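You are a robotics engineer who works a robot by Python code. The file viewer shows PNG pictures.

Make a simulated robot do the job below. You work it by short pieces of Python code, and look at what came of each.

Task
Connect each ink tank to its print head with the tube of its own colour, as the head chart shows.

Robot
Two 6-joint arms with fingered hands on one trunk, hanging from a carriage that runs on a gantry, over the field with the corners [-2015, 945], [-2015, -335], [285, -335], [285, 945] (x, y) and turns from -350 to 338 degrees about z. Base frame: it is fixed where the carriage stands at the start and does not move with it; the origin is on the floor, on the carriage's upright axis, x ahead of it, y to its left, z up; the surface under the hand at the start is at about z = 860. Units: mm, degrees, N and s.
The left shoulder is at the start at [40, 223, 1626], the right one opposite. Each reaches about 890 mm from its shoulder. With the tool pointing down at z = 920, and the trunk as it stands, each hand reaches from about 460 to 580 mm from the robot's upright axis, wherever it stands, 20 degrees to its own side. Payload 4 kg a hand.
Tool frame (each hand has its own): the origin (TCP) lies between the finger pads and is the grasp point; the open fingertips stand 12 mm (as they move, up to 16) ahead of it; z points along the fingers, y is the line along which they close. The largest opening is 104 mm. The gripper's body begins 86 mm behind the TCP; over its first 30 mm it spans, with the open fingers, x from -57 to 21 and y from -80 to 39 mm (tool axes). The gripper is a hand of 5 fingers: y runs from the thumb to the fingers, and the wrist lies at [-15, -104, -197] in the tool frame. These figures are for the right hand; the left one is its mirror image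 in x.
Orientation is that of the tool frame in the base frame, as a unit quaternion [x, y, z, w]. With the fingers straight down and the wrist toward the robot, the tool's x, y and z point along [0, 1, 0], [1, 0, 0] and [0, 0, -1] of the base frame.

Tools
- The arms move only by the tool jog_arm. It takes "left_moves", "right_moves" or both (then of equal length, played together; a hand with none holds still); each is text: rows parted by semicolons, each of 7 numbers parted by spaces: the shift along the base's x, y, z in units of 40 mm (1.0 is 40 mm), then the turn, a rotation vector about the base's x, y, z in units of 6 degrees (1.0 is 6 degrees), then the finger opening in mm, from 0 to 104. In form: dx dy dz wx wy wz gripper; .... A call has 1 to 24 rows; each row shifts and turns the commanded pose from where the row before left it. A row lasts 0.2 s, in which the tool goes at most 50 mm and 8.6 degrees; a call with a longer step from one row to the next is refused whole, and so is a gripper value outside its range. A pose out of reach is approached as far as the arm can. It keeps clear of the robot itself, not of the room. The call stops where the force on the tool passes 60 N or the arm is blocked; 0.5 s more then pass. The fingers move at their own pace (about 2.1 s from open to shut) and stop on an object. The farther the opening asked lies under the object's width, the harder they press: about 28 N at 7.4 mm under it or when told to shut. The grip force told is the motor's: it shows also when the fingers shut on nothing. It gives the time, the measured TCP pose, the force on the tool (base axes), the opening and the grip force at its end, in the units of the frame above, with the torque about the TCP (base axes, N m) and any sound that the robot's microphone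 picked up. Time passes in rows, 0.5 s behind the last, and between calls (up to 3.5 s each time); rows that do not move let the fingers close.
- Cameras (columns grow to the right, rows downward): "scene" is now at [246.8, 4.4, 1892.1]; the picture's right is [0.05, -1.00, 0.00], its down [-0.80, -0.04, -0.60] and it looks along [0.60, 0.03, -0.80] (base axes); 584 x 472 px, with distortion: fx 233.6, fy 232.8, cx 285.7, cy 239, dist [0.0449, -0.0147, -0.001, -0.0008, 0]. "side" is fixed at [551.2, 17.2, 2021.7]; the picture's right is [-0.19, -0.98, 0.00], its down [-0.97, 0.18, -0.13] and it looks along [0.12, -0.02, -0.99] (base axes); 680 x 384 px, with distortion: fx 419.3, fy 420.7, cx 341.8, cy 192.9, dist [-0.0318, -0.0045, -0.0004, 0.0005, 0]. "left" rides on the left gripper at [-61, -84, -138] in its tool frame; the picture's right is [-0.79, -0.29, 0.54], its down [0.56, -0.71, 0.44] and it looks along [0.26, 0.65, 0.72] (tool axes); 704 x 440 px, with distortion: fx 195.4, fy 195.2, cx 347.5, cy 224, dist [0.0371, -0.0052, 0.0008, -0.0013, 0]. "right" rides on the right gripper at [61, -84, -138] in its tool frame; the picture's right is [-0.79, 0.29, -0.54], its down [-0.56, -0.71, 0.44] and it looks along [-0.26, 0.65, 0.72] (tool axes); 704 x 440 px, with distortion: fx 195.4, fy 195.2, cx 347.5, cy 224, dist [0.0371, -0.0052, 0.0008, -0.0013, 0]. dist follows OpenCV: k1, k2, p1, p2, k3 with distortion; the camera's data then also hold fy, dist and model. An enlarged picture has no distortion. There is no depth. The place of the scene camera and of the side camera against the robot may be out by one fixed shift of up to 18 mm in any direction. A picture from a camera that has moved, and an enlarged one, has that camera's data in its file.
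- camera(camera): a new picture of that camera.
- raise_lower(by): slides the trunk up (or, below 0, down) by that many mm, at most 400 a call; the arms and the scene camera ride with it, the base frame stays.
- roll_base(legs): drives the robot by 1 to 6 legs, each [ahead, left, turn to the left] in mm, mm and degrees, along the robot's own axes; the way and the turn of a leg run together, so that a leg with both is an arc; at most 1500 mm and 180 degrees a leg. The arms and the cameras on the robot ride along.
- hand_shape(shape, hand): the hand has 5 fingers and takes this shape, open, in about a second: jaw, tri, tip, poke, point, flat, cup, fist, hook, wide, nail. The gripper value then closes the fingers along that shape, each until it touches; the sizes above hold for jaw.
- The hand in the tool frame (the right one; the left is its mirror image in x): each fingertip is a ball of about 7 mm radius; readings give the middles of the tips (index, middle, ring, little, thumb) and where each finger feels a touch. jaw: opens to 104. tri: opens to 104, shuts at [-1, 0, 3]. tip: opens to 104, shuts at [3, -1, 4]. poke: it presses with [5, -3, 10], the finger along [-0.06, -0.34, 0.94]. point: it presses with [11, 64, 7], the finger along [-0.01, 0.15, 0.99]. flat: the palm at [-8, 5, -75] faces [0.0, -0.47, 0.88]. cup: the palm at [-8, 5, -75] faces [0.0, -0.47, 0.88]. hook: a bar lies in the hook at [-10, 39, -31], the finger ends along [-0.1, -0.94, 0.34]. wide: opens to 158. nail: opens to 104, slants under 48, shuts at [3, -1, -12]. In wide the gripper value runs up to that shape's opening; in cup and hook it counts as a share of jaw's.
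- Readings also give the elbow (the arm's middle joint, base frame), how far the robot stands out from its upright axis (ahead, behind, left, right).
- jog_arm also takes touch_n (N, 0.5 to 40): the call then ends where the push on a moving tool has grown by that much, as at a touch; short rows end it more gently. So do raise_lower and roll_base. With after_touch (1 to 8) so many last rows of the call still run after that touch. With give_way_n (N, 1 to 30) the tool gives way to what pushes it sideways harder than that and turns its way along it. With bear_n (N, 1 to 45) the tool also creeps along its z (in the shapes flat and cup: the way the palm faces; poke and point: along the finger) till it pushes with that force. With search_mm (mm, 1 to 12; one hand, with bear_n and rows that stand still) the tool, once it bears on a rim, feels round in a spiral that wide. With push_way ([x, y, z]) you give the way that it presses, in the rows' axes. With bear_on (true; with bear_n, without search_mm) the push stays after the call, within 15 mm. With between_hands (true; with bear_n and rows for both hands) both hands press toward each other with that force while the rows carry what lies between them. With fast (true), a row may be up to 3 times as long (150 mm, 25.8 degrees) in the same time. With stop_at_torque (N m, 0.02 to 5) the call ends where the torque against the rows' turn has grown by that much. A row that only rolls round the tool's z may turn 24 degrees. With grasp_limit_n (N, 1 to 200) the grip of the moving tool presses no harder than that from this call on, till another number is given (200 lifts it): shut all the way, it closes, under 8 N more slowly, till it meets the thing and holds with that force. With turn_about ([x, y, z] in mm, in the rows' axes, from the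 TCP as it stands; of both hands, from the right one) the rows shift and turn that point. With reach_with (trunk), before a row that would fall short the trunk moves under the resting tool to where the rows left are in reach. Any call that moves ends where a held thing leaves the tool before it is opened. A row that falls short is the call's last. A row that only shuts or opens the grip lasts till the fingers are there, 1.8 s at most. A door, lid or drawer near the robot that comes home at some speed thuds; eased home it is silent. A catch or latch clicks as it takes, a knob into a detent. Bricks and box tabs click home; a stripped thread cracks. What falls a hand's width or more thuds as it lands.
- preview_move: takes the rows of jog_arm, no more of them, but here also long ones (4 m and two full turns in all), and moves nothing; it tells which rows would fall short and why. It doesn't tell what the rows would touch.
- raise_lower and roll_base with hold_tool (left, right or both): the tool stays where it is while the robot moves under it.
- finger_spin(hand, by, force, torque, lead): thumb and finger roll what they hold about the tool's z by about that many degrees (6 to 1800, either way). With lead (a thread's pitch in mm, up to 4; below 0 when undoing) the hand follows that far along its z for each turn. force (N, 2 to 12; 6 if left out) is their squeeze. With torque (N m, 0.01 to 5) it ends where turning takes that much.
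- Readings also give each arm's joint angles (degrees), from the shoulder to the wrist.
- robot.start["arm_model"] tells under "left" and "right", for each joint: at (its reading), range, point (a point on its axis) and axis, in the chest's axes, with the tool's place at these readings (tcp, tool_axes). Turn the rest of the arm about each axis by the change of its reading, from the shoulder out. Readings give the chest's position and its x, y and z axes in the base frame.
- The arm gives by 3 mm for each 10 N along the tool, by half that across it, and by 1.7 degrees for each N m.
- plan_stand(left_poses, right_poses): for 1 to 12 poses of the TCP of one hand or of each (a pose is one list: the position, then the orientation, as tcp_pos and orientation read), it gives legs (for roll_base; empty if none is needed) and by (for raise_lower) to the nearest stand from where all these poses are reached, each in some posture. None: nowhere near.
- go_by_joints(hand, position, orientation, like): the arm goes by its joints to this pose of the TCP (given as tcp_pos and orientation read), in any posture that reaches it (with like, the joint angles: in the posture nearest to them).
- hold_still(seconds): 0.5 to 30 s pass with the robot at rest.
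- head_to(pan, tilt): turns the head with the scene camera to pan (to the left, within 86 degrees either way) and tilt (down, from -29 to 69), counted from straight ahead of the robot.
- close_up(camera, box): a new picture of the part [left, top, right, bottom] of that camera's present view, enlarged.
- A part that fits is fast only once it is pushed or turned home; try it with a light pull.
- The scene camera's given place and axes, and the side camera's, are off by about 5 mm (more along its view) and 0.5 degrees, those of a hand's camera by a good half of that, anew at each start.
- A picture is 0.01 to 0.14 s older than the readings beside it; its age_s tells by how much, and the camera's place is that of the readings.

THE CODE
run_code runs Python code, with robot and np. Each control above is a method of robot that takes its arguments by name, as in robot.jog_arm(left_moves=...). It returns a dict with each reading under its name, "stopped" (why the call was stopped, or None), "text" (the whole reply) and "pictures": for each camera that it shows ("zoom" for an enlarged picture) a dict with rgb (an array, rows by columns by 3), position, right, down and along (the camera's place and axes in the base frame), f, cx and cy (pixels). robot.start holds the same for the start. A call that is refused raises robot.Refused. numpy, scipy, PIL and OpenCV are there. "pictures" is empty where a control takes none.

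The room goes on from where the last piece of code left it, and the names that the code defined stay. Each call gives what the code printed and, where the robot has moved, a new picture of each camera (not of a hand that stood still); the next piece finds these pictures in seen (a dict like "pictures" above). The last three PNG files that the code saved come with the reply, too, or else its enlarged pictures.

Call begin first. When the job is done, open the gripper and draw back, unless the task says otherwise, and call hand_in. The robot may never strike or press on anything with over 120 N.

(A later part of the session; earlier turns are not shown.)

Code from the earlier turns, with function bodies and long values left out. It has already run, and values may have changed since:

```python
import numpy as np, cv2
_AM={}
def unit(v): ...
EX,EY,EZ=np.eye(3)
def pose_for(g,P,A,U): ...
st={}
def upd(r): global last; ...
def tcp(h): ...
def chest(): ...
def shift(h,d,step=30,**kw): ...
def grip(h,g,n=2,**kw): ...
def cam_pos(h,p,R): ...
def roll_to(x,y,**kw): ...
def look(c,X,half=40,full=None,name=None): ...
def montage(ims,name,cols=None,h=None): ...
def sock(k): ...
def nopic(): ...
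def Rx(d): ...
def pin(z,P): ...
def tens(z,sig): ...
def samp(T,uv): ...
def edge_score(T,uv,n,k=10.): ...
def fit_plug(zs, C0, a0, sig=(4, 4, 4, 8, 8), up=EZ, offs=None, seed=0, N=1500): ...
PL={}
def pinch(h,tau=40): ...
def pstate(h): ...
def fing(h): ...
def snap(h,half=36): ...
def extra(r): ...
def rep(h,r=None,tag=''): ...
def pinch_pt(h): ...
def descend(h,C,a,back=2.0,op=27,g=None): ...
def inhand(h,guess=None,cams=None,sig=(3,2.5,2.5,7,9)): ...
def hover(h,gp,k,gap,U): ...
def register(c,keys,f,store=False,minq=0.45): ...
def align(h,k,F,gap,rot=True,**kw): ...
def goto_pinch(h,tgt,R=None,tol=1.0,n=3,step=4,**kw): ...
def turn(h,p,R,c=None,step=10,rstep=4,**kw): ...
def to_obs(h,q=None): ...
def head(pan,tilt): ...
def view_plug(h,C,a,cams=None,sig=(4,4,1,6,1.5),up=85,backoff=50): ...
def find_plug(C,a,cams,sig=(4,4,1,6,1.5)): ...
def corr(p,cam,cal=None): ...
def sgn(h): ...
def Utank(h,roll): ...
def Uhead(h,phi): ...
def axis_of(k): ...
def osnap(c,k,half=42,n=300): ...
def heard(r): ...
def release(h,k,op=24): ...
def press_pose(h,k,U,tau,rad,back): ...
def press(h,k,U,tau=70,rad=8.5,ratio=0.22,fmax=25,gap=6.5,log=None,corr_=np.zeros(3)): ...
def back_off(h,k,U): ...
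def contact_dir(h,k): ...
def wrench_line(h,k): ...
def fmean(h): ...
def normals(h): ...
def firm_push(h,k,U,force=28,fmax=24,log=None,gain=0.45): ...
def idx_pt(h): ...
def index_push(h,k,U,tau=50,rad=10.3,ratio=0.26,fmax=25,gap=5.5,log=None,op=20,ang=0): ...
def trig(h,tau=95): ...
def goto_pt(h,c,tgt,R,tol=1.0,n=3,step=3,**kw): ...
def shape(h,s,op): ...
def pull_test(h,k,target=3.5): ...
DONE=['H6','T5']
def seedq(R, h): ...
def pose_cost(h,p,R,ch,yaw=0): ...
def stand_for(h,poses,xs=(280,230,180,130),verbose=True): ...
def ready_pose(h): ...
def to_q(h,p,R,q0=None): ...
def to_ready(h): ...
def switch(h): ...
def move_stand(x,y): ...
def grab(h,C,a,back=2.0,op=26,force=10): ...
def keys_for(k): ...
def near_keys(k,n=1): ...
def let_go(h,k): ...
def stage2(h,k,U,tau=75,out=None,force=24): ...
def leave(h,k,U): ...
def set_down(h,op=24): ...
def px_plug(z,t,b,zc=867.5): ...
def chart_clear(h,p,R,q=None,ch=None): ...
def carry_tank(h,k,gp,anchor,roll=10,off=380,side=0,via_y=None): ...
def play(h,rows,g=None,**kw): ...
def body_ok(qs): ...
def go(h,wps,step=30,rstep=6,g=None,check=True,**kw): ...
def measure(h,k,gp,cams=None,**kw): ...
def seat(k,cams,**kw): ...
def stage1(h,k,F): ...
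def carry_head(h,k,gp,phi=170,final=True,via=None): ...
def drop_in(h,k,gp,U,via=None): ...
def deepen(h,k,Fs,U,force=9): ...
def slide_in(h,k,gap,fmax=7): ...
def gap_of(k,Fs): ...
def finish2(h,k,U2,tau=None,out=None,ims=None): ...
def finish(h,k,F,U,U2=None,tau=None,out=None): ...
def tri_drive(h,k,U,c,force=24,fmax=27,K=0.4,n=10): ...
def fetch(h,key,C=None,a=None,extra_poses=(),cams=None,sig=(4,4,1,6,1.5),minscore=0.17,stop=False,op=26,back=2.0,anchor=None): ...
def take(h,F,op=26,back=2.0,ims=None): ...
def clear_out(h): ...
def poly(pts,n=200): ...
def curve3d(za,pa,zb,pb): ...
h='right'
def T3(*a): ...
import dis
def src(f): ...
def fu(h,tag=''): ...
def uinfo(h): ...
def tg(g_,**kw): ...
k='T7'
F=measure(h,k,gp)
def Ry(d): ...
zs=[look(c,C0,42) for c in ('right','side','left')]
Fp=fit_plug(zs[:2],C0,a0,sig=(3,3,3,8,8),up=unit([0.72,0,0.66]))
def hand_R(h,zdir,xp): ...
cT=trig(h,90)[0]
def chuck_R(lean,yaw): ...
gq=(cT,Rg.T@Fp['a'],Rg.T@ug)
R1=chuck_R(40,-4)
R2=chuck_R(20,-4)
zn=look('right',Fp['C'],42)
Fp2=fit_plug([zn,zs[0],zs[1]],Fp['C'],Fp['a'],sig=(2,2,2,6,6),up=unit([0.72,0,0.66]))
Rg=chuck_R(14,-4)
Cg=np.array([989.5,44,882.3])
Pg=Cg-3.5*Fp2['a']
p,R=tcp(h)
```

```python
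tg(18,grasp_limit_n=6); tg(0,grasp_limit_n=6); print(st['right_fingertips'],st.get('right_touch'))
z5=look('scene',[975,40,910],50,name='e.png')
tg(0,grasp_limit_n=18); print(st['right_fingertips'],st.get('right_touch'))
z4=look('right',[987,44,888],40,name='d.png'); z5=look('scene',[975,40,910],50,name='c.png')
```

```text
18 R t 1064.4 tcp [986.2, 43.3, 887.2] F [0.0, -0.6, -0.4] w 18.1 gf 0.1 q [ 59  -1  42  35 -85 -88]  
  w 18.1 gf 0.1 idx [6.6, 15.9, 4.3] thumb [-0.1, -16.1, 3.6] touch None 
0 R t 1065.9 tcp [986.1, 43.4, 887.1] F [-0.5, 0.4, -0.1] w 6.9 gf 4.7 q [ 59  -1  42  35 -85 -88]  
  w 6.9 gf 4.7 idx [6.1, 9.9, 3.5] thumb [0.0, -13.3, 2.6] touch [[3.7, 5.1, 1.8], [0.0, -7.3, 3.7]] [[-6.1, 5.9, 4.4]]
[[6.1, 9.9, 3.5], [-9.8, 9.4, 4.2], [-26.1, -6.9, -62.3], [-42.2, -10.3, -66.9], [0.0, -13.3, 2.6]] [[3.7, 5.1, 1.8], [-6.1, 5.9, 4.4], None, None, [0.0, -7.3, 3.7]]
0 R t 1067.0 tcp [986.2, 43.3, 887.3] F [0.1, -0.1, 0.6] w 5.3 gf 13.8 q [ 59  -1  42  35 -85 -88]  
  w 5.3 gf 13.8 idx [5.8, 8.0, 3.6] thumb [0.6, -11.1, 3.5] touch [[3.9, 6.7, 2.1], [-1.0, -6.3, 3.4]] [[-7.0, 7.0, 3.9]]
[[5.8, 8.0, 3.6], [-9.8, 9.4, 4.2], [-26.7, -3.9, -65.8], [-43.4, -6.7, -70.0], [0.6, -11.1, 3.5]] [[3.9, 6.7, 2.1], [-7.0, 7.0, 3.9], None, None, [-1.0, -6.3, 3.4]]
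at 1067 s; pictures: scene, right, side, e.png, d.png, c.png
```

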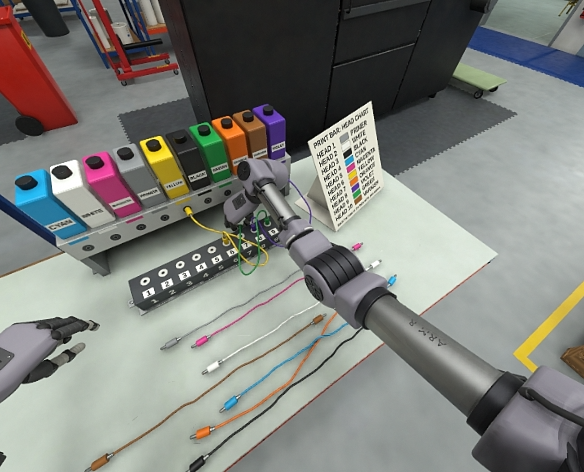

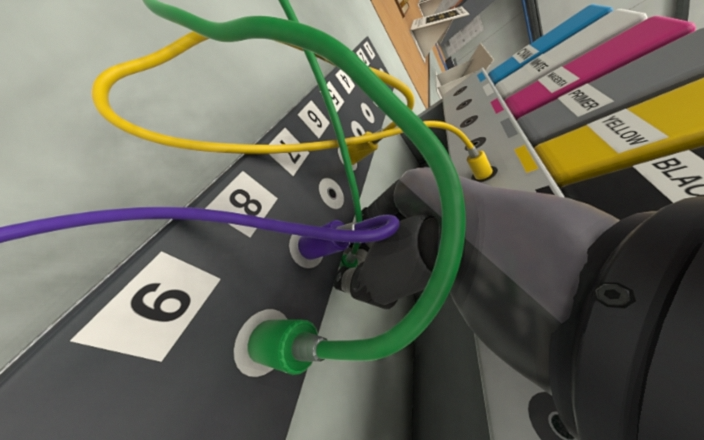

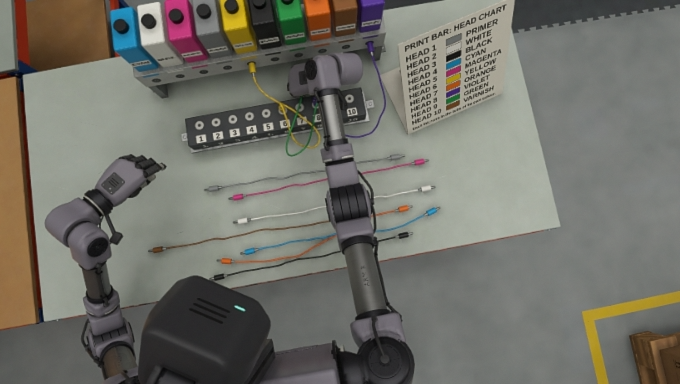

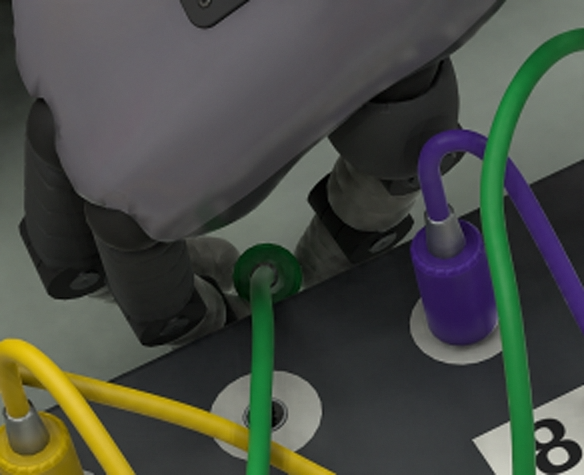

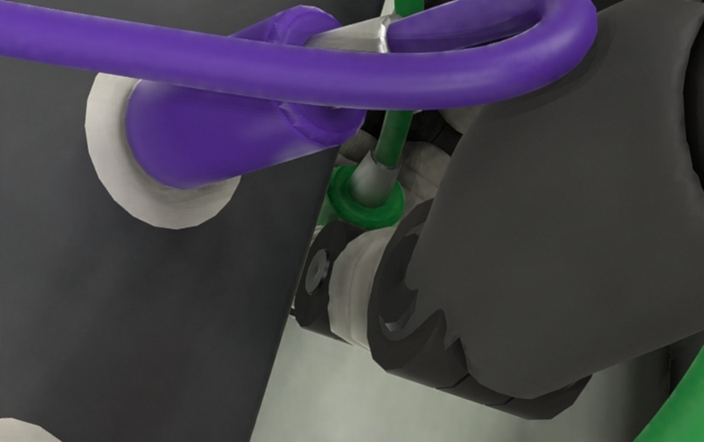

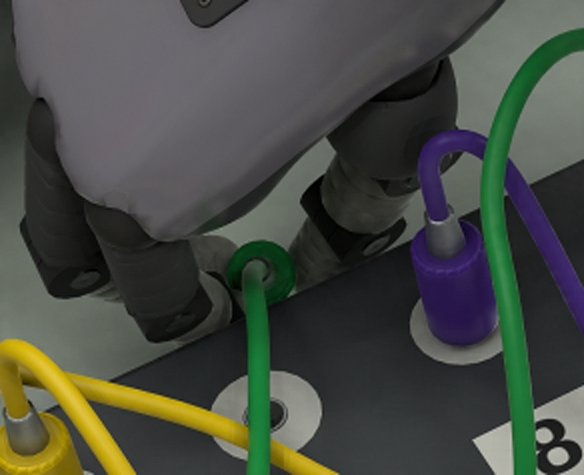

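```python
p,R=tcp(h)
r=go(h,[(p+[0,0,50],R),(p+[-8,0,100],R)],step=5,touch_n=3); rep(h); fing(h)
R2=chuck_R(22,-4)
r=go(h,[(Pg-R2@cT+[-25,0,145],R2)],step=8,rstep=2,touch_n=3); rep(h); fing(h)
def inhand3(h,g,cams,sig=(3,2.5,2.5,9,9)):
    p,R=tcp(h); C0=p+R@g[0]; a0=R@g[1]; u0=R@g[2]
    zs=[look(c,C0,40) for c in cams]
    F=fit_plug(zs,C0,a0,sig=sig,up=u0,offs=[0 if c==h else 1.2 for c in cams])
    u=unit(u0-F['a']*(u0@F['a'])); F['g']=(R.T@(F['C']-p),R.T@F['a'],R.T@u)
    print('inhand3',[np.round(x,2) for x in F['g']],F['score'],F['x'][5:]); return F
g0=(cT+3.5*gq[1],gq[1],gq[2])
try:
    Fi=inhand3(h,g0,['right','left','scene'])
except Exception as e:
    import traceback; traceback.print_exc()
montage(Fi['ims'],'a.png'); nopic()
```

```text
R t 1071.6 tcp [978.7, 42.9, 986.9] F [-0.3, 0.2, -0.7] w 5.4 gf 17.4 q [ 61  -1  57  35 -98 -78]  
  w 5.4 gf 17.4 idx [5.8, 8.0, 3.6] thumb [0.6, -11.1, 3.5] touch [[2.7, 6.5, 2.1], [-1.2, -5.7, 2.6]] [[-7.3, 6.8, 3.9]]
 R t 1074.2 tcp [959.2, 45.1, 1032.0] F [-0.3, 0.1, -0.1] w 5.4 gf 17.0 q [  55   -2   77   35 -104  -75]  
  w 5.4 gf 17.0 idx [5.8, 8.0, 3.6] thumb [0.6, -11.1, 3.5] touch [[2.9, 5.7, 1.4], [-1.3, -6.0, 3.1]] [[-7.2, 7.9, 4.8]]
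inhand3 [array([-3.28, -0.62,  4.46]), array([-0.29, -0.09,  0.95]), array([ 0.96, -0.06,  0.28])] [0.29, 0.18, 0.33] [ 0.82 -1.06 -1.25 -1.18]
at 1075 s; pictures: scene, right, side, a.png, n.png
```

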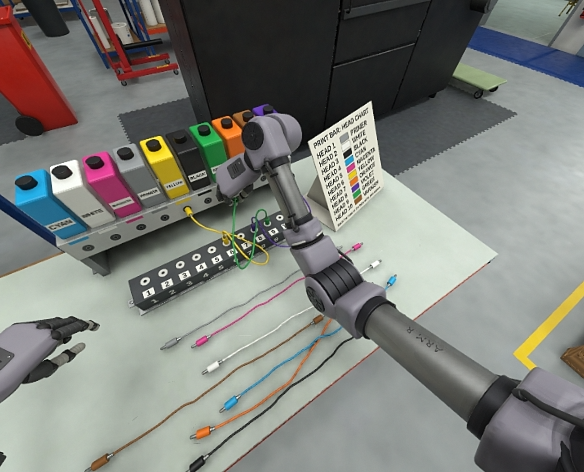

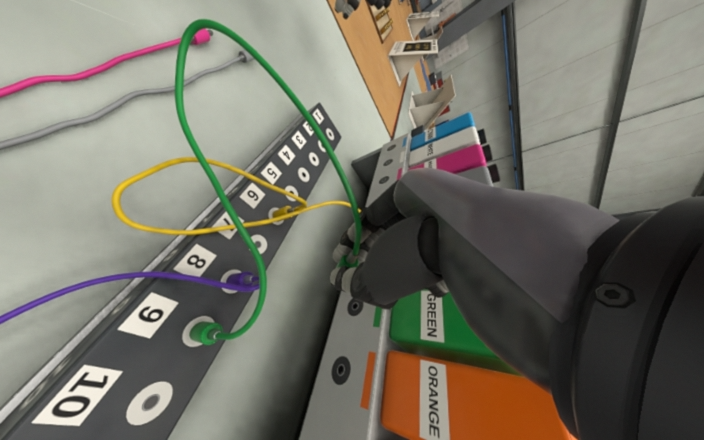

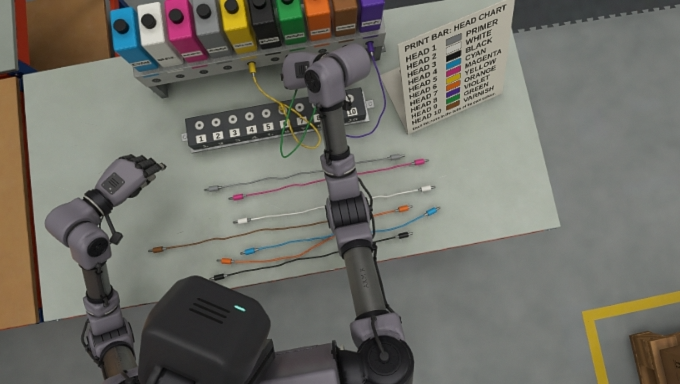

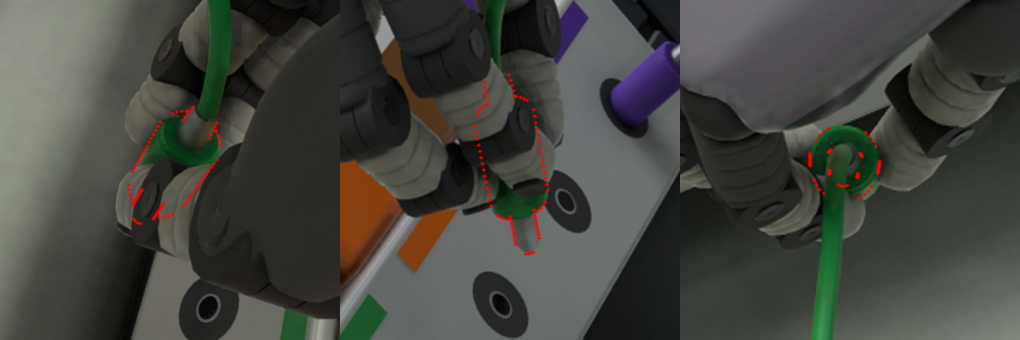

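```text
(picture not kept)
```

```python
gt=Fi['g']; cp,_=chest()
print([(round(j['lo']),round(j['hi'])) for j in _AM[h]] if isinstance(_AM[h],list) else _AM[h].keys())
for roll in (0,-30,-50,-70,-90):
    U=Rx(roll)@(-EZ); p,R=hover(h,gt,'T7',0,U)
    for cz,cy in ((1240,208),(1300,208),(1348,260)):
        c,q=pose_cost(h,p,R,np.array([280,cy,cz]))
        print(roll,cz,cy,round(c,1),None if q is None else np.round(q).astype(int).tolist(),'cam',cam_pos(h,p,R).round(),'wrist',(p+R@[-15,-104,-197]).round())
```

```text
dict_keys(['ax', 'pt', 'at', 'lo', 'hi', 'tcp', 'R'])
0 1240 208 0.0 [33, 4, 87, 57, -59, -122] cam [871. -54. 963.] wrist [ 839.  -82. 1051.]
0 1300 208 0.0 [31, 5, 80, 63, -54, -131] cam [871. -54. 963.] wrist [ 839.  -82. 1051.]
0 1348 260 0.0 [31, 11, 70, 76, -52, -143] cam [871. -54. 963.] wrist [ 839.  -82. 1051.]
-30 1240 208 1.9 [36, -5, 88, 26, -72, -131] cam [ 871.  -54. 1014.] wrist [ 839.  -35. 1105.]
-30 1300 208 1.7 [33, -4, 83, 28, -65, -136] cam [ 871.  -54. 1014.] wrist [ 839.  -35. 1105.]
-30 1348 260 0.0 [31, 3, 77, 38, -60, -141] cam [ 871.  -54. 1014.] wrist [ 839.  -35. 1105.]
-50 1240 208 7.8 [38, -12, 85, 5, -76, -141] cam [ 871.  -40. 1045.] wrist [ 839.    9. 1124.]
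-50 1300 208 7.0 [34, -11, 80, 7, -67, -143] cam [ 871.  -40. 1045.] wrist [ 839.    9. 1124.]
-50 1348 260 1.4 [32, -4, 76, 15, -62, -146] cam [ 871.  -40. 1045.] wrist [ 839.    9. 1124.]
-70 1240 208 16.1 [39, -18, 79, -15, -73, -150] cam [ 871.  -16. 1070.] wrist [ 839.   57. 1127.]
-70 1300 208 14.6 [35, -17, 74, -15, -65, -149] cam [ 871.  -16. 1070.] wrist [ 839.   57. 1127.]
-70 1348 260 5.9 [33, -10, 72, -8, -59, -151] cam [ 871.  -16. 1070.] wrist [ 839.   57. 1127.]
-90 1240 208 23.8 [39, -22, 71, -36, -67, -155] cam [ 871.   15. 1085.] wrist [ 839.  103. 1113.]
-90 1300 208 20.8 [35, -21, 66, -37, -59, -150] cam [ 871.   15. 1085.] wrist [ 839.  103. 1113.]
-90 1348 260 10.6 [33, -14, 63, -31, -54, -151] cam [ 871.   15. 1085.] wrist [ 839.  103. 1113.]
at 1075 s; pictures: none, as the robot has not moved
```

```python
p,R=tcp(h); go(h,[(p+[-35,0,20],chuck_R(32,-4))],step=10,rstep=3)
r=upd(robot.raise_lower(by=108,hold_tool='right')); print(chest()[0],r['stopped'])
roll_to(280,255,hold_tool=h); fing(h)
U=Rx(-30)@(-EZ); S=sock(k)
go(h,[pose_for(gt,S+[-105,0,55],EX,U),pose_for(gt,S+[-70,0,12],EX,U)],step=10,rstep=3)
r=go(h,[hover(h,gt,k,16,U)],step=5,touch_n=3); rep(h,tag='hover'); fing(h)
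z3=look('left',S-[25,0,0],45,name='c.png'); z4=look('right',S-[25,0,0],45,name='d.png'); z5=look('side',S-[25,0,0],45,name='e.png')
```

```text
[ 280.   208.2 1347.5] None
rolled [279.7, 253.2, 1349.1] [279.0, 253.7, -0.4] None []
  w 5.4 gf 17.4 idx [5.8, 7.0, 3.9] thumb [0.6, -11.1, 3.5] touch [[3.3, 5.8, 1.7], [-1.7, -6.0, 3.5]] [[-6.3, 6.5, 4.7]]
hover R t 1087.3 tcp [996.8, 42.5, 986.6] F [-0.3, -0.4, 0.2] w 5.4 gf 17.1 q [  28    2   82   37  -61 -140]  
  w 5.4 gf 17.1 idx [5.8, 7.0, 3.9] thumb [0.6, -11.1, 3.5] touch [[3.2, 6.2, 1.9], [-0.1, -6.5, 3.3]] [[-6.9, 6.7, 4.2]]
at 1087 s; pictures: scene, right, left, side, c.png, d.png, e.png
```

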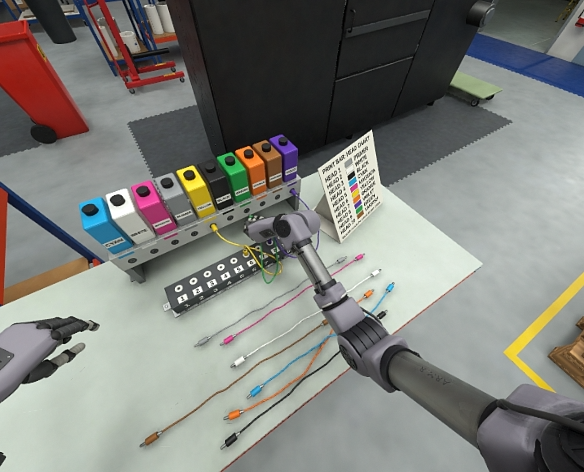

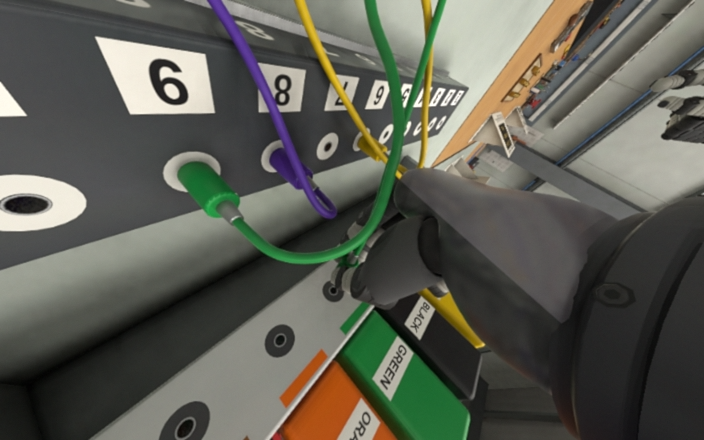

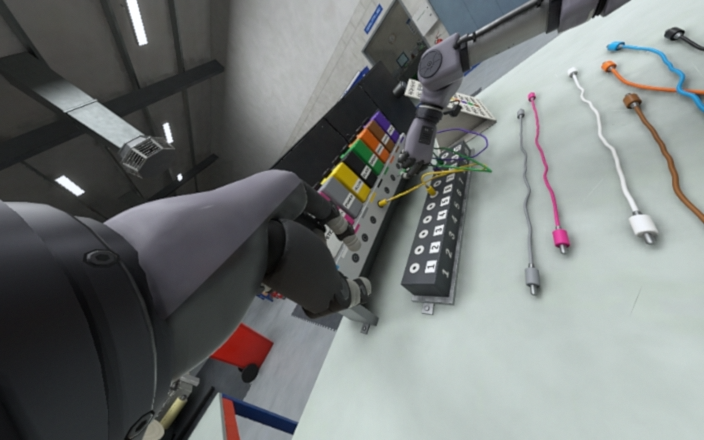

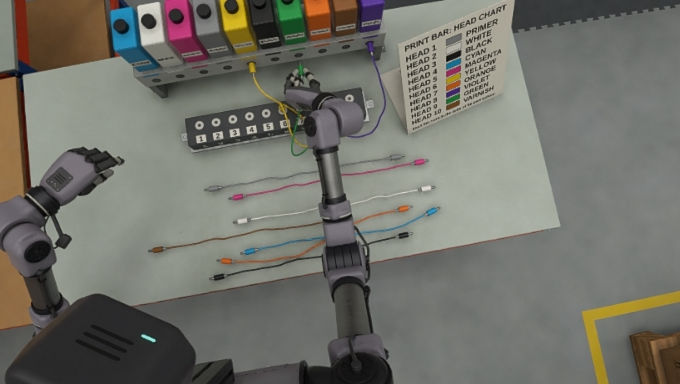

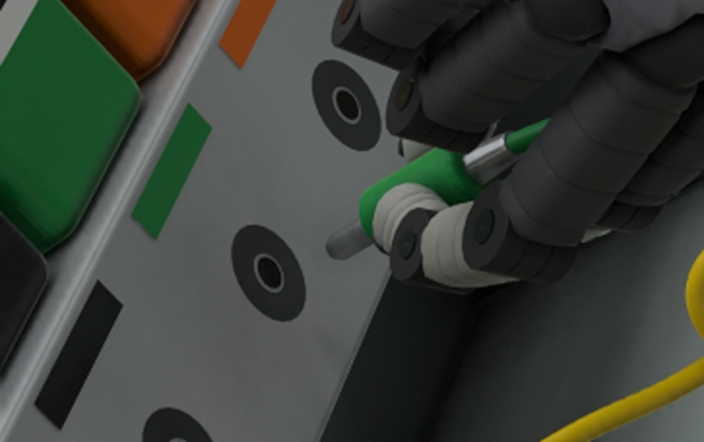

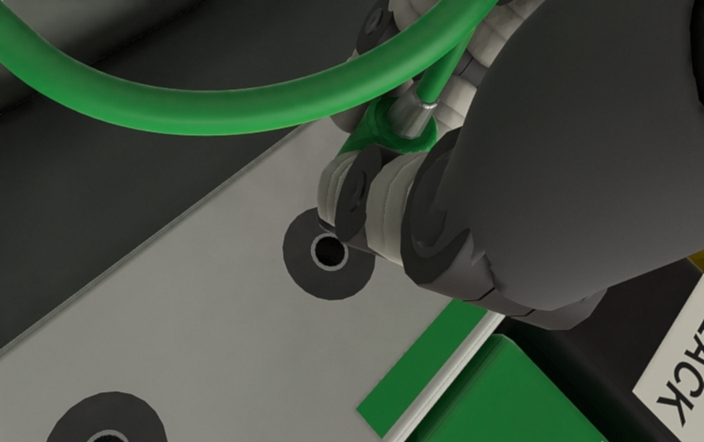

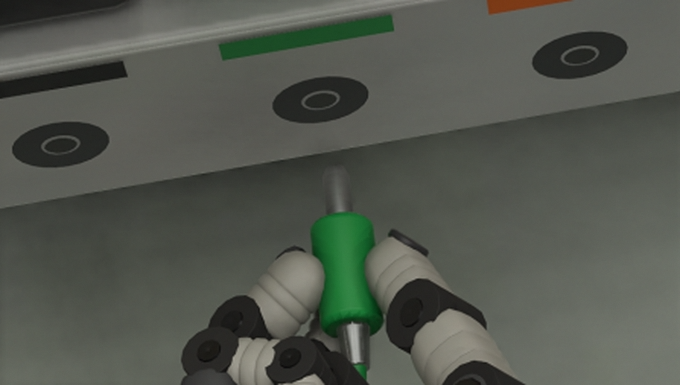

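```python
F=measure(h,k,gt,cams=['left','side'])
align(h,k,F,5); F=measure(h,k,F['g'],cams=['left','side'],sig=(2,2,2,4,5))
if np.linalg.norm(F['lat'])>0.8 or F['ang']>2:
    align(h,k,F,3); F=measure(h,k,F['g'],cams=['left','side'],sig=(2,2,2,4,5))
montage(F['ims'],'a.png'); print(F['g']); nopic()
```

```text
Traceback (most recent call last):
  File "code134", line 1, in <module>
    F=measure(h,k,gt,cams=['left','side'])
UnboundLocalError: cannot access local variable 't0' where it is not associated with a value
at 1087 s; pictures: 1838_zoom.png, 1839_zoom.png, 1840_zoom.png
```

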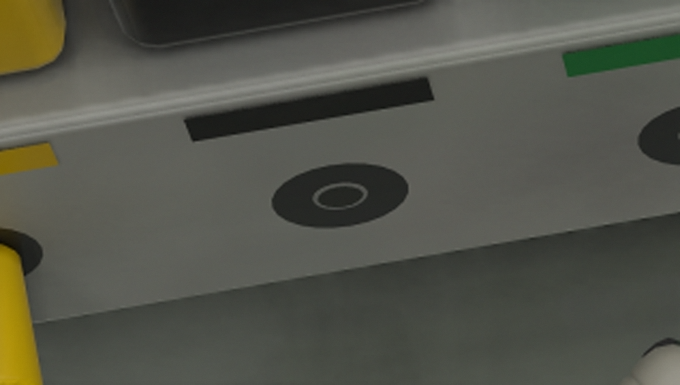

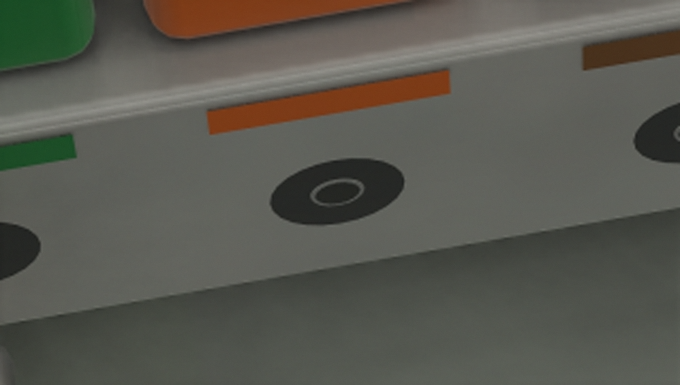

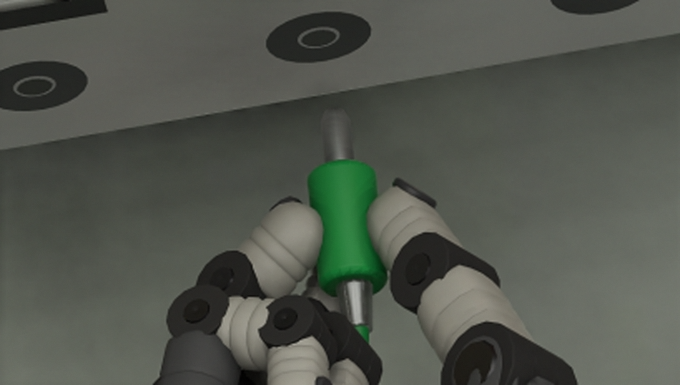

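```python
C3=['right','left','side']
F=measure(h,k,gt,cams=C3)
montage(F['ims'],'a.png'); print(F['g'],F['t0']); nopic()
import io,contextlib
b=io.StringIO()
with contextlib.redirect_stdout(b): dis.dis(align)
print(len(b.getvalue())); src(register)
```

```text
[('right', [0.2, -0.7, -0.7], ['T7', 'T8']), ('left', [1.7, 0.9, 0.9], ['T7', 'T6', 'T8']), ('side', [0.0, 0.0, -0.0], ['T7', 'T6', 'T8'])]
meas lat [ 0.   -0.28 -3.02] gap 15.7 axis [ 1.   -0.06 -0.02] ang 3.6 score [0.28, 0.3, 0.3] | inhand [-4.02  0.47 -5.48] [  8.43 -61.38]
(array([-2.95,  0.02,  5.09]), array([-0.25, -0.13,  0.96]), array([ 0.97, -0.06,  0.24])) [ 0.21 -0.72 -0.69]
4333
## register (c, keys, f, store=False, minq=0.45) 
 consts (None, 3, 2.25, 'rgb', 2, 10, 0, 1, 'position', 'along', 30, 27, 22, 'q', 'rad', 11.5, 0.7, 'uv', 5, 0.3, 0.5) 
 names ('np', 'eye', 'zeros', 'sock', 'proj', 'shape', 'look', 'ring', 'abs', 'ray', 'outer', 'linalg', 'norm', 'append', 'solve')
at 1087 s; pictures: a.png, n.png
```

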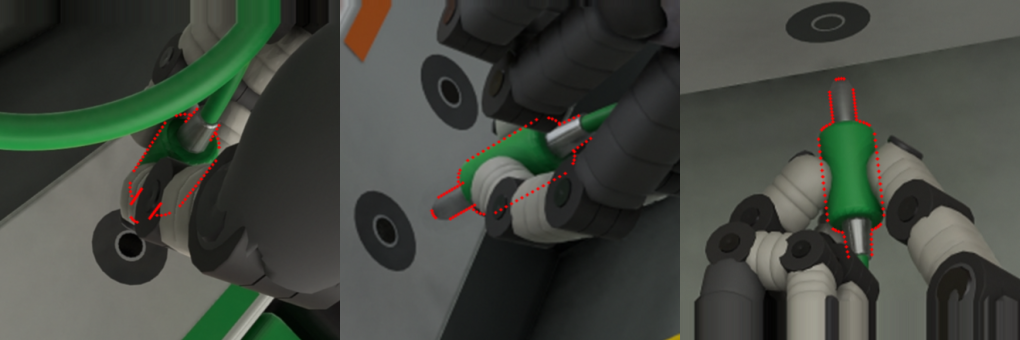

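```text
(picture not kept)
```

```python
align(h,k,F,5); F=measure(h,k,F['g'],cams=C3,sig=(2,2,2,4,5))
for i in range(2):
    if np.linalg.norm(F['lat'])>0.7 or F['ang']>2 or F['gap']>4:
        align(h,k,F,2.5); F=measure(h,k,F['g'],cams=C3,sig=(2,2,2,4,5))
assert np.linalg.norm(F['lat'])<1.0 and F['ang']<2.5
p0=tcp(h)[0]
r=shift(h,EX*(F['gap']+10),step=1.2,touch_n=3); rep(h,tag='slide'); fing(h)
print('depth',(tcp(h)[0]-p0)[0]-F['gap'],'M',wrench_line(h,k))
montage(F['ims']+[osnap('left',k),osnap('side',k)],'a.png',h=300); nopic()
```

```text
[('right', [-0.6, 0.7, -0.3], ['T7', 'T8']), ('left', [1.6, 0.9, 0.8], ['T7', 'T6', 'T8']), ('side', [0.0, 0.0, -0.0], ['T7', 'T6', 'T8'])]
meas lat [ 0.   -0.69 -0.78] gap 5.5 axis [ 1.   -0.   -0.01] ang 0.8 score [0.24, 0.32, 0.32] | inhand [-2.98  0.26 -6.76] [  7.95 -60.67]
[('right', [0.2, -0.2, 0.1], ['T7', 'T8']), ('left', [1.9, 1.0, 1.0], ['T7', 'T6']), ('side', [0.0, 0.0, -0.0], ['T7', 'T6', 'T8'])]
meas lat [0.   0.97 0.45] gap 2.5 axis [ 1. -0.  0.] ang 0.2 score [0.23, 0.33, 0.29] | inhand [-3.51 -0.25 -6.94] [  8.16 -60.51]
[('right', [-0.2, 0.7, 0.2], ['T7', 'T8']), ('left', [1.7, 1.0, 0.8], ['T7', 'T6']), ('side', [0.0, 0.0, -0.0], ['T7', 'T6', 'T8'])]
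meas lat [0.   0.44 0.24] gap 1.9 axis [ 1. -0.  0.] ang 0.2 score [0.23, 0.32, 0.3] | inhand [-2.53  0.4  -6.89] [  8.2  -60.38]
slide R t 1091.5 tcp [1016.5, 39.5, 988.5] F [-0.2, 1.0, -0.1] w 5.6 gf 18.0 q [  33    3   75   43  -60 -147] touch row 8  
  w 5.6 gf 18.0 idx [6.6, 6.8, 2.6] thumb [0.0, -10.2, 3.8] touch [[3.8, 5.4, 2.1], [-1.1, -5.9, 3.0]] [[-6.6, 7.1, 4.5]]
depth 5.480268473383489 M [  0.   -43.08 -13.22]
at 1092 s; pictures: scene, right, side, a.png, n.png
```

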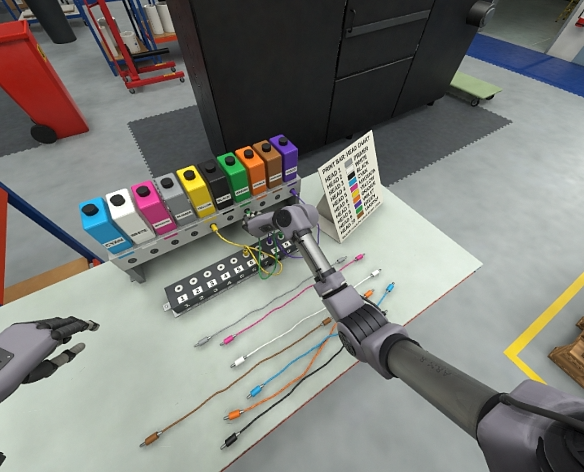

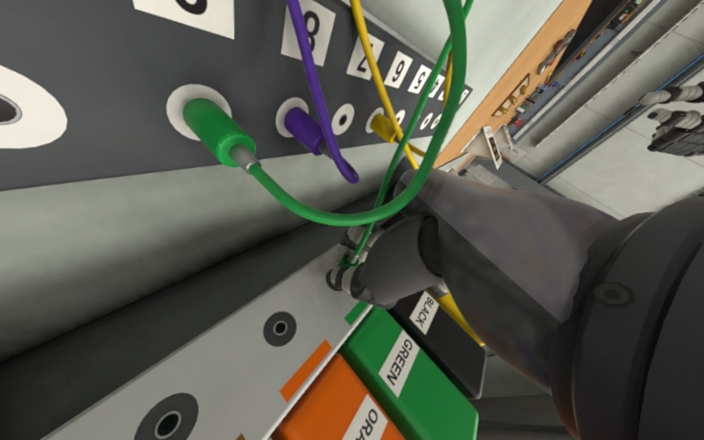

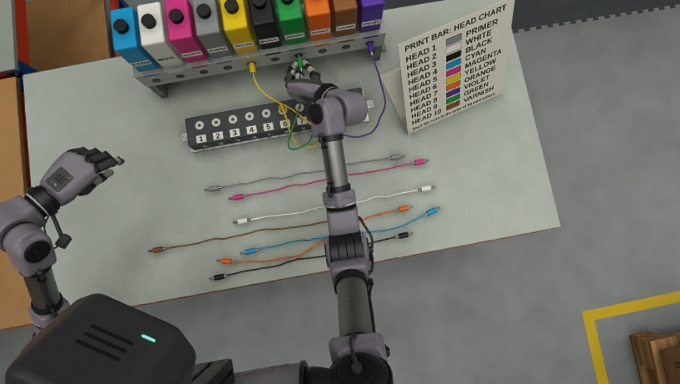

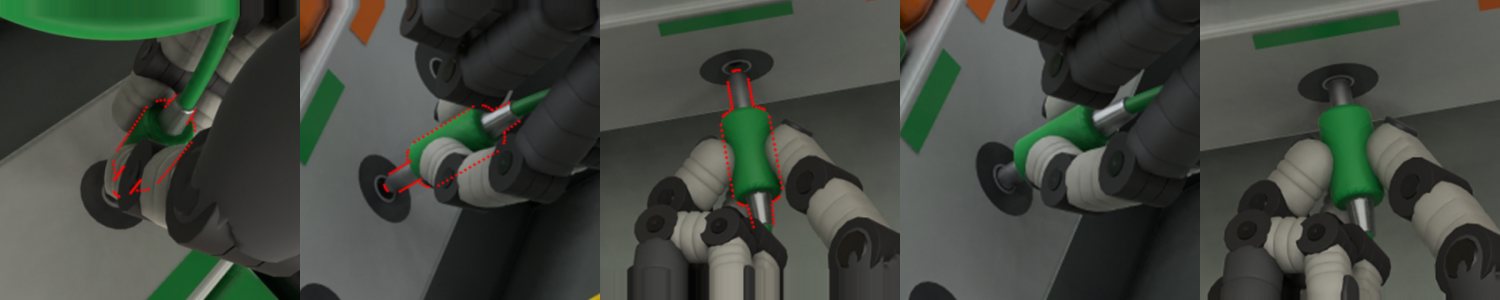

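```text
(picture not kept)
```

```python
ok=tri_drive(h,k,U,F['g'][0]); print(ok)
ims=[osnap('left',k),osnap('side',k)]
if ok: pull_test(h,k); ims+=[osnap('left',k),osnap('side',k)]
montage(ims,'a.png',h=300); nopic()
```

```text
push fa 16.3 fu -3.0 ft -2.9 | back 15.0 u 1.1 t -0.6 | Mu -22 Mt 2 | th [0.1, -10.3, 1.8] touch xx--x gf 25  
  push fa 13.2 fu -3.2 ft -2.2 | back 10.7 u 1.0 t -1.4 | Mu -35 Mt 7 | th [0.1, -10.3, 1.8] touch xx--x gf 24 ['heard: snap'] 
True
  pull fa 5.5 ;  pull fa -1.7 ;  pull fa -5.6 ;
at 1100 s; pictures: scene, right, side, a.png, n.png
```

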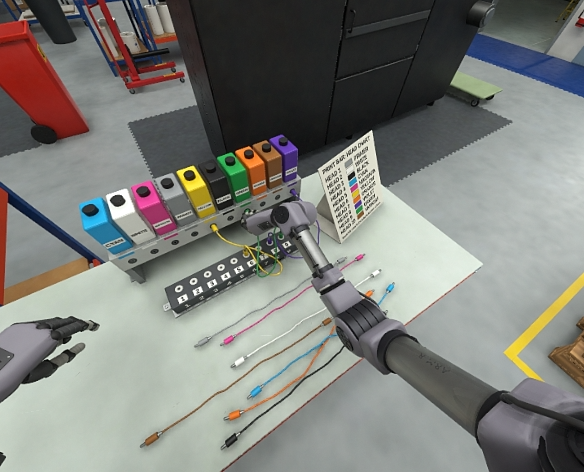

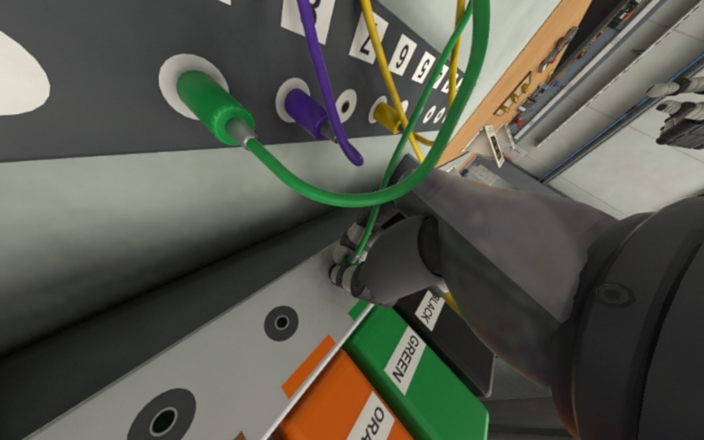

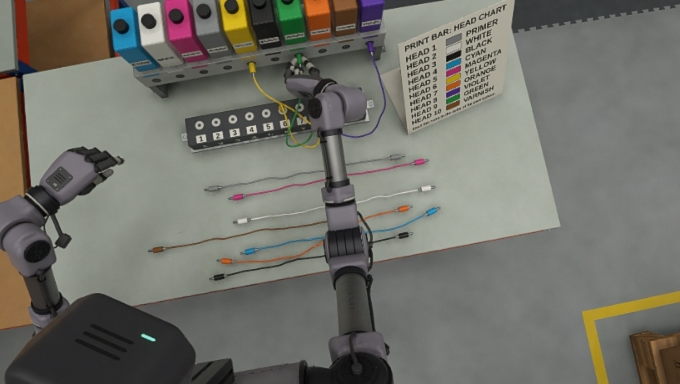

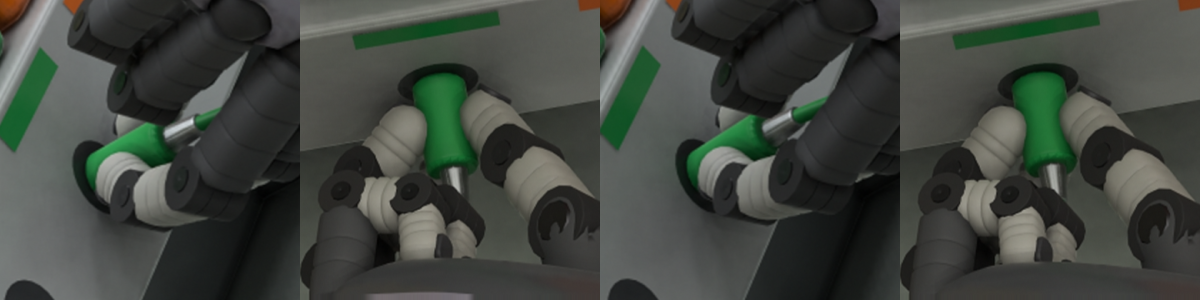

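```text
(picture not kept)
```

```python
DONE.append('T7')
shift(h,[2.5,0,0],step=1.5); grip(h,27,3)
r=shift(h,[-25,0,3],step=4,touch_n=3); rep(h)
r=shift(h,-U*55+[-25,0,0],step=8,touch_n=3); rep(h)
Fs=seat(k,['left','side'])
r=shift(h,[-60,0,50],step=12,touch_n=3); rep(h)
z=look('side',[850,60,900],260,name='a.png'); print(DONE)
```

```text
R t 1103.9 tcp [999.7, 39.2, 991.9] F [-0.2, 0.1, 0.0] w 28.0 gf 0.0 q [  30    4   80   42  -62 -145]  
 R t 1106.7 tcp [977.1, 65.9, 1042.2] F [0.7, 0.1, -0.5] w 28.0 gf 0.1 q [  28    0   93   35  -70 -138]  
T7 shoulder gap -0.0 lat [0.   0.01 0.16] axis [ 1.   -0.01 -0.02] [0.4, 0.35]
 R t 1110.4 tcp [915.4, 66.7, 1090.4] F [-0.4, -0.8, 0.4] w 28.0 gf 0.0 q [  22   -1  111   33  -81 -130]  
['H6', 'T5', 'H8', 'T10', 'H9', 'T7']
at 1110 s; pictures: scene, right, side, a.png
```

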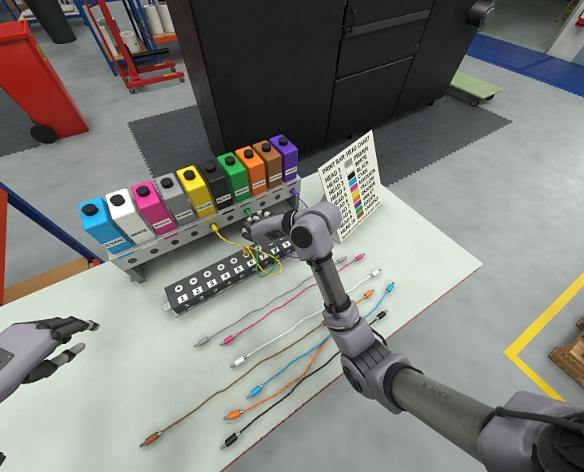

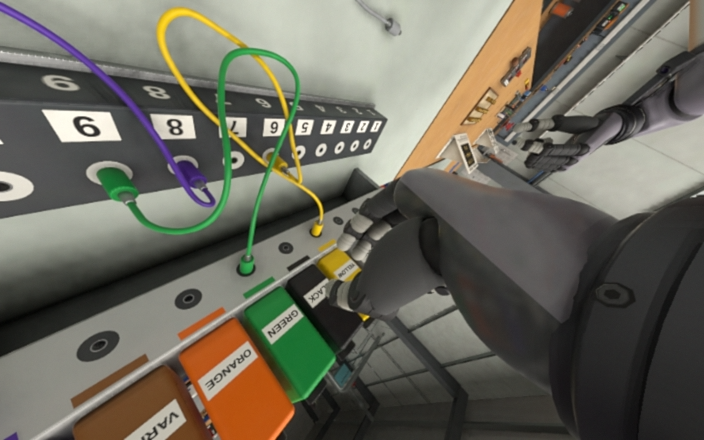

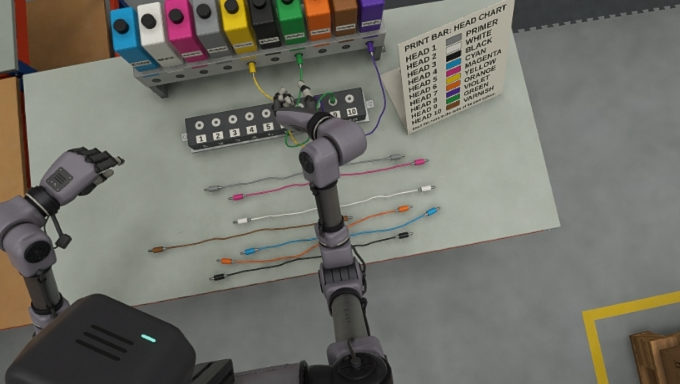

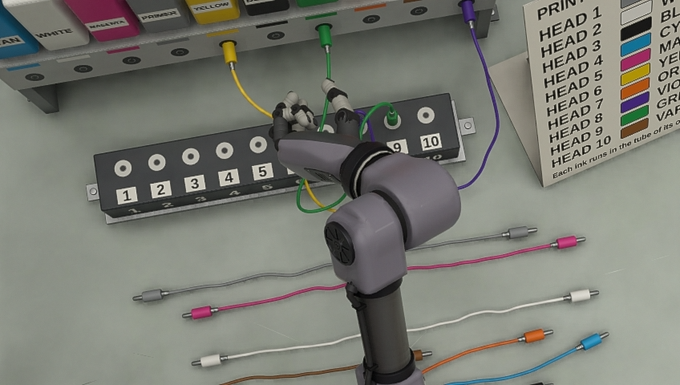

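```python
shift(h,[-60,10,15],step=15); to_ready(h); shape(h,'tip',26)
def tg(h,g_,**kw):
    try: r=grip(h,g_,3,**kw)
    except RuntimeError as e: print('  (cut at %s)'%g_)
def pick(h,F,op=26,back=2.0,ims=None):
    ims=list(ims or [])
    a=unit(F['a']*[1,1,0]); descend(h,F['C'],a,back=back,op=op); ims.append(snap(h))
    if pinch_pt(h)[2]-F['C'][2]>4.6:
        montage(ims,'a.png',h=200); print('STOPPED: fingers stand too high'); return None,ims
    for g_ in (18,14,11,8,5): tg(h,g_,grasp_limit_n=10)
    fing(h)
    for dz in (4,16): shift(h,[0,0,dz],step=3 if dz<5 else 5)
    fing(h)
    shift(h,-25*a+[0,0,55],step=12); fing(h)
    Fi=inhand(h); ims+=Fi['ims']; montage(ims,'a.png',h=200)
    if st[h+'_grip_width']<5.8 or min(Fi['score'])<0.15: print('STOPPED: poor grip or view'); return None,ims
    return Fi['g'],ims
def fetch2(h,key,C=None,a=None,op=26,back=2.0,**kw):
    out=fetch(h,key,C=C,a=a,stop=True,op=op,back=back,**kw); F=out[0]
    if min(F['score'])<0.17 or abs(F['C'][2]-867.5)>3.5: print('STOPPED: poor view',F['score'],F['C']); return F,None
    gp,ims=pick(h,F,op,back,F['ims']); return F,gp
z=look('side',[763,341,868],70,name='b.png'); print(PL['greyL'])
F,gp=fetch2(h,'greyL')
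```

```text
obs R t 1117.0 tcp [788.7, 18.3, 1087.6] F [-0.1, 0.2, -0.4] w 28.0 gf 0.1 q [ 14  22 126  43 -90  49]  
(array([763.17, 340.65, 867.5 ]), array([0., 1., 0.]))
stand 1.1 230 522 [[6, 4, 97, 30, -63, 24], [7, 15, 108, 38, -72, 34], [12, 19, 117, 40, -83, 42]]
rolled [230.7, 522.5, 1347.5] [229.4, 523.1, -0.3] None []
plug [764.9  342.08 867.17] dir 89.5 pitch 0.2 score [0.41, 0.4] off [ 1.74 -0.47]
STOPPED after view
down R t 1130.1 tcp [764.6, 334.4, 870.0] F [0.0, 0.2, 0.9] w 25.2 gf 0.0 q [  6   4  96  31 -63  24] touch row 10 
  pinch-C [-0.22 -0.58  2.55]
  w 25.2 gf 0.0 idx [6.3, 19.2, 3.9] thumb [-0.6, -21.3, 3.4] touch [None, [-5.8, -22.9, 11.1]] []
  w 10.3 gf 9.9 idx [5.9, 9.8, 4.1] thumb [-0.4, -12.4, 2.3] touch [[4.0, 6.9, 4.0], [-2.3, -7.4, 4.9]] []
  w 9.9 gf 9.9 idx [5.8, 11.0, 3.9] thumb [-1.2, -11.2, 3.1] touch [[4.2, 6.8, 4.7], [-0.5, -5.6, 4.6]] []
  w 9.7 gf 9.5 idx [5.8, 11.0, 3.9] thumb [-0.4, -11.5, 2.4] touch [[3.7, 7.4, 5.1], [1.7, -6.2, 4.2]] []
inhand dC(a,lat,u) [ 4.53 -3.05 -2.65] yaw,pitch [0.92 0.67] score [0.45, 0.4] off [0.69 0.35]
at 1139 s; pictures: scene, right, left, side, b.png, a.png
```

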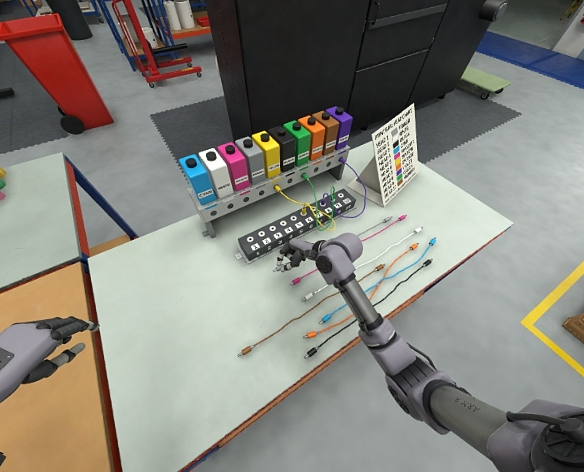

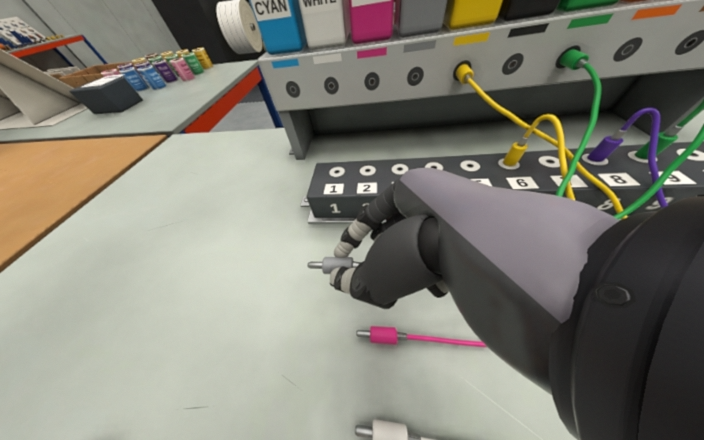

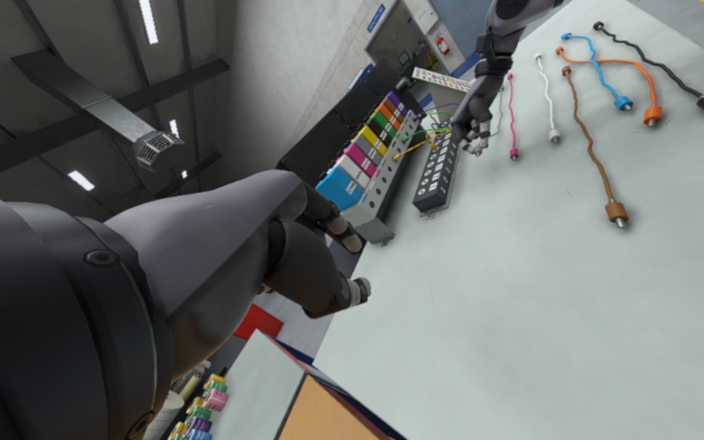

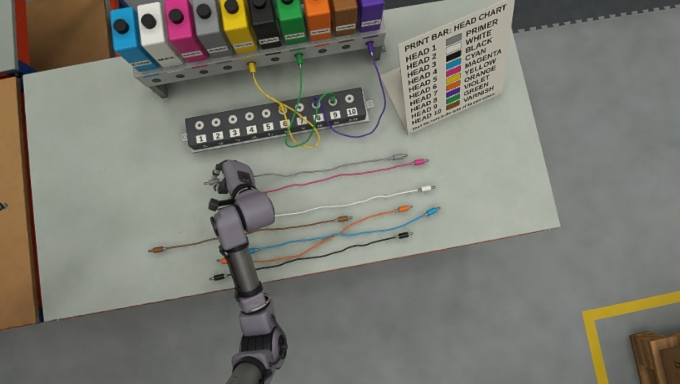

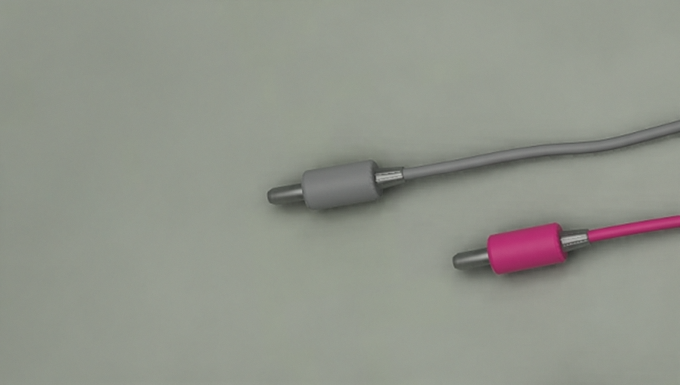

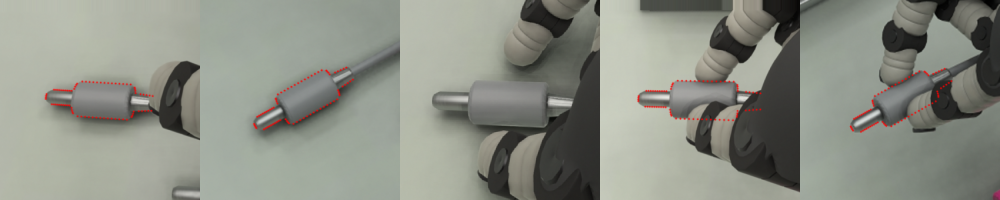

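```python
k='H1'
U=carry_head(h,k,gp,phi=165)
F=measure(h,k,gp); montage(F['ims'],'a.png'); nopic()
```

```text
stand 0.8 280 630 [[15, 14, 95, 47, -49, -87], [37, 11, 72, 39, -82, -71], [6, 24, 123, 42, -59, -65]]
rolled [280.7, 629.3, 1347.9] [282.2, 630.9, -0.4] None []
hover R t 1154.9 tcp [930.7, 336.8, 964.4] F [0.4, 0.3, 0.3] w 9.9 gf 10.1 q [ 16  14  94  47 -50 -88]  
  w 9.9 gf 10.1 idx [5.5, 9.3, 3.9] thumb [0.7, -11.0, 2.2] touch [[3.9, 5.3, 4.5], [1.4, -5.8, 3.6]] []
[('right', [-0.4, -0.1, -1.6], ['H1', 'H2', 'H3']), ('left', [2.3, 1.0, 0.1], ['H1', 'H2', 'H3'])]
meas lat [ 0.92 -4.17  0.  ] gap 15.7 axis [-0.05 -0.01 -1.  ] ang 2.9 score [0.41, 0.29] | inhand [ 0.39 -2.31 -4.76] [2.42 3.1 ]
at 1155 s; pictures: scene, right, left, side, a.png, n.png
```

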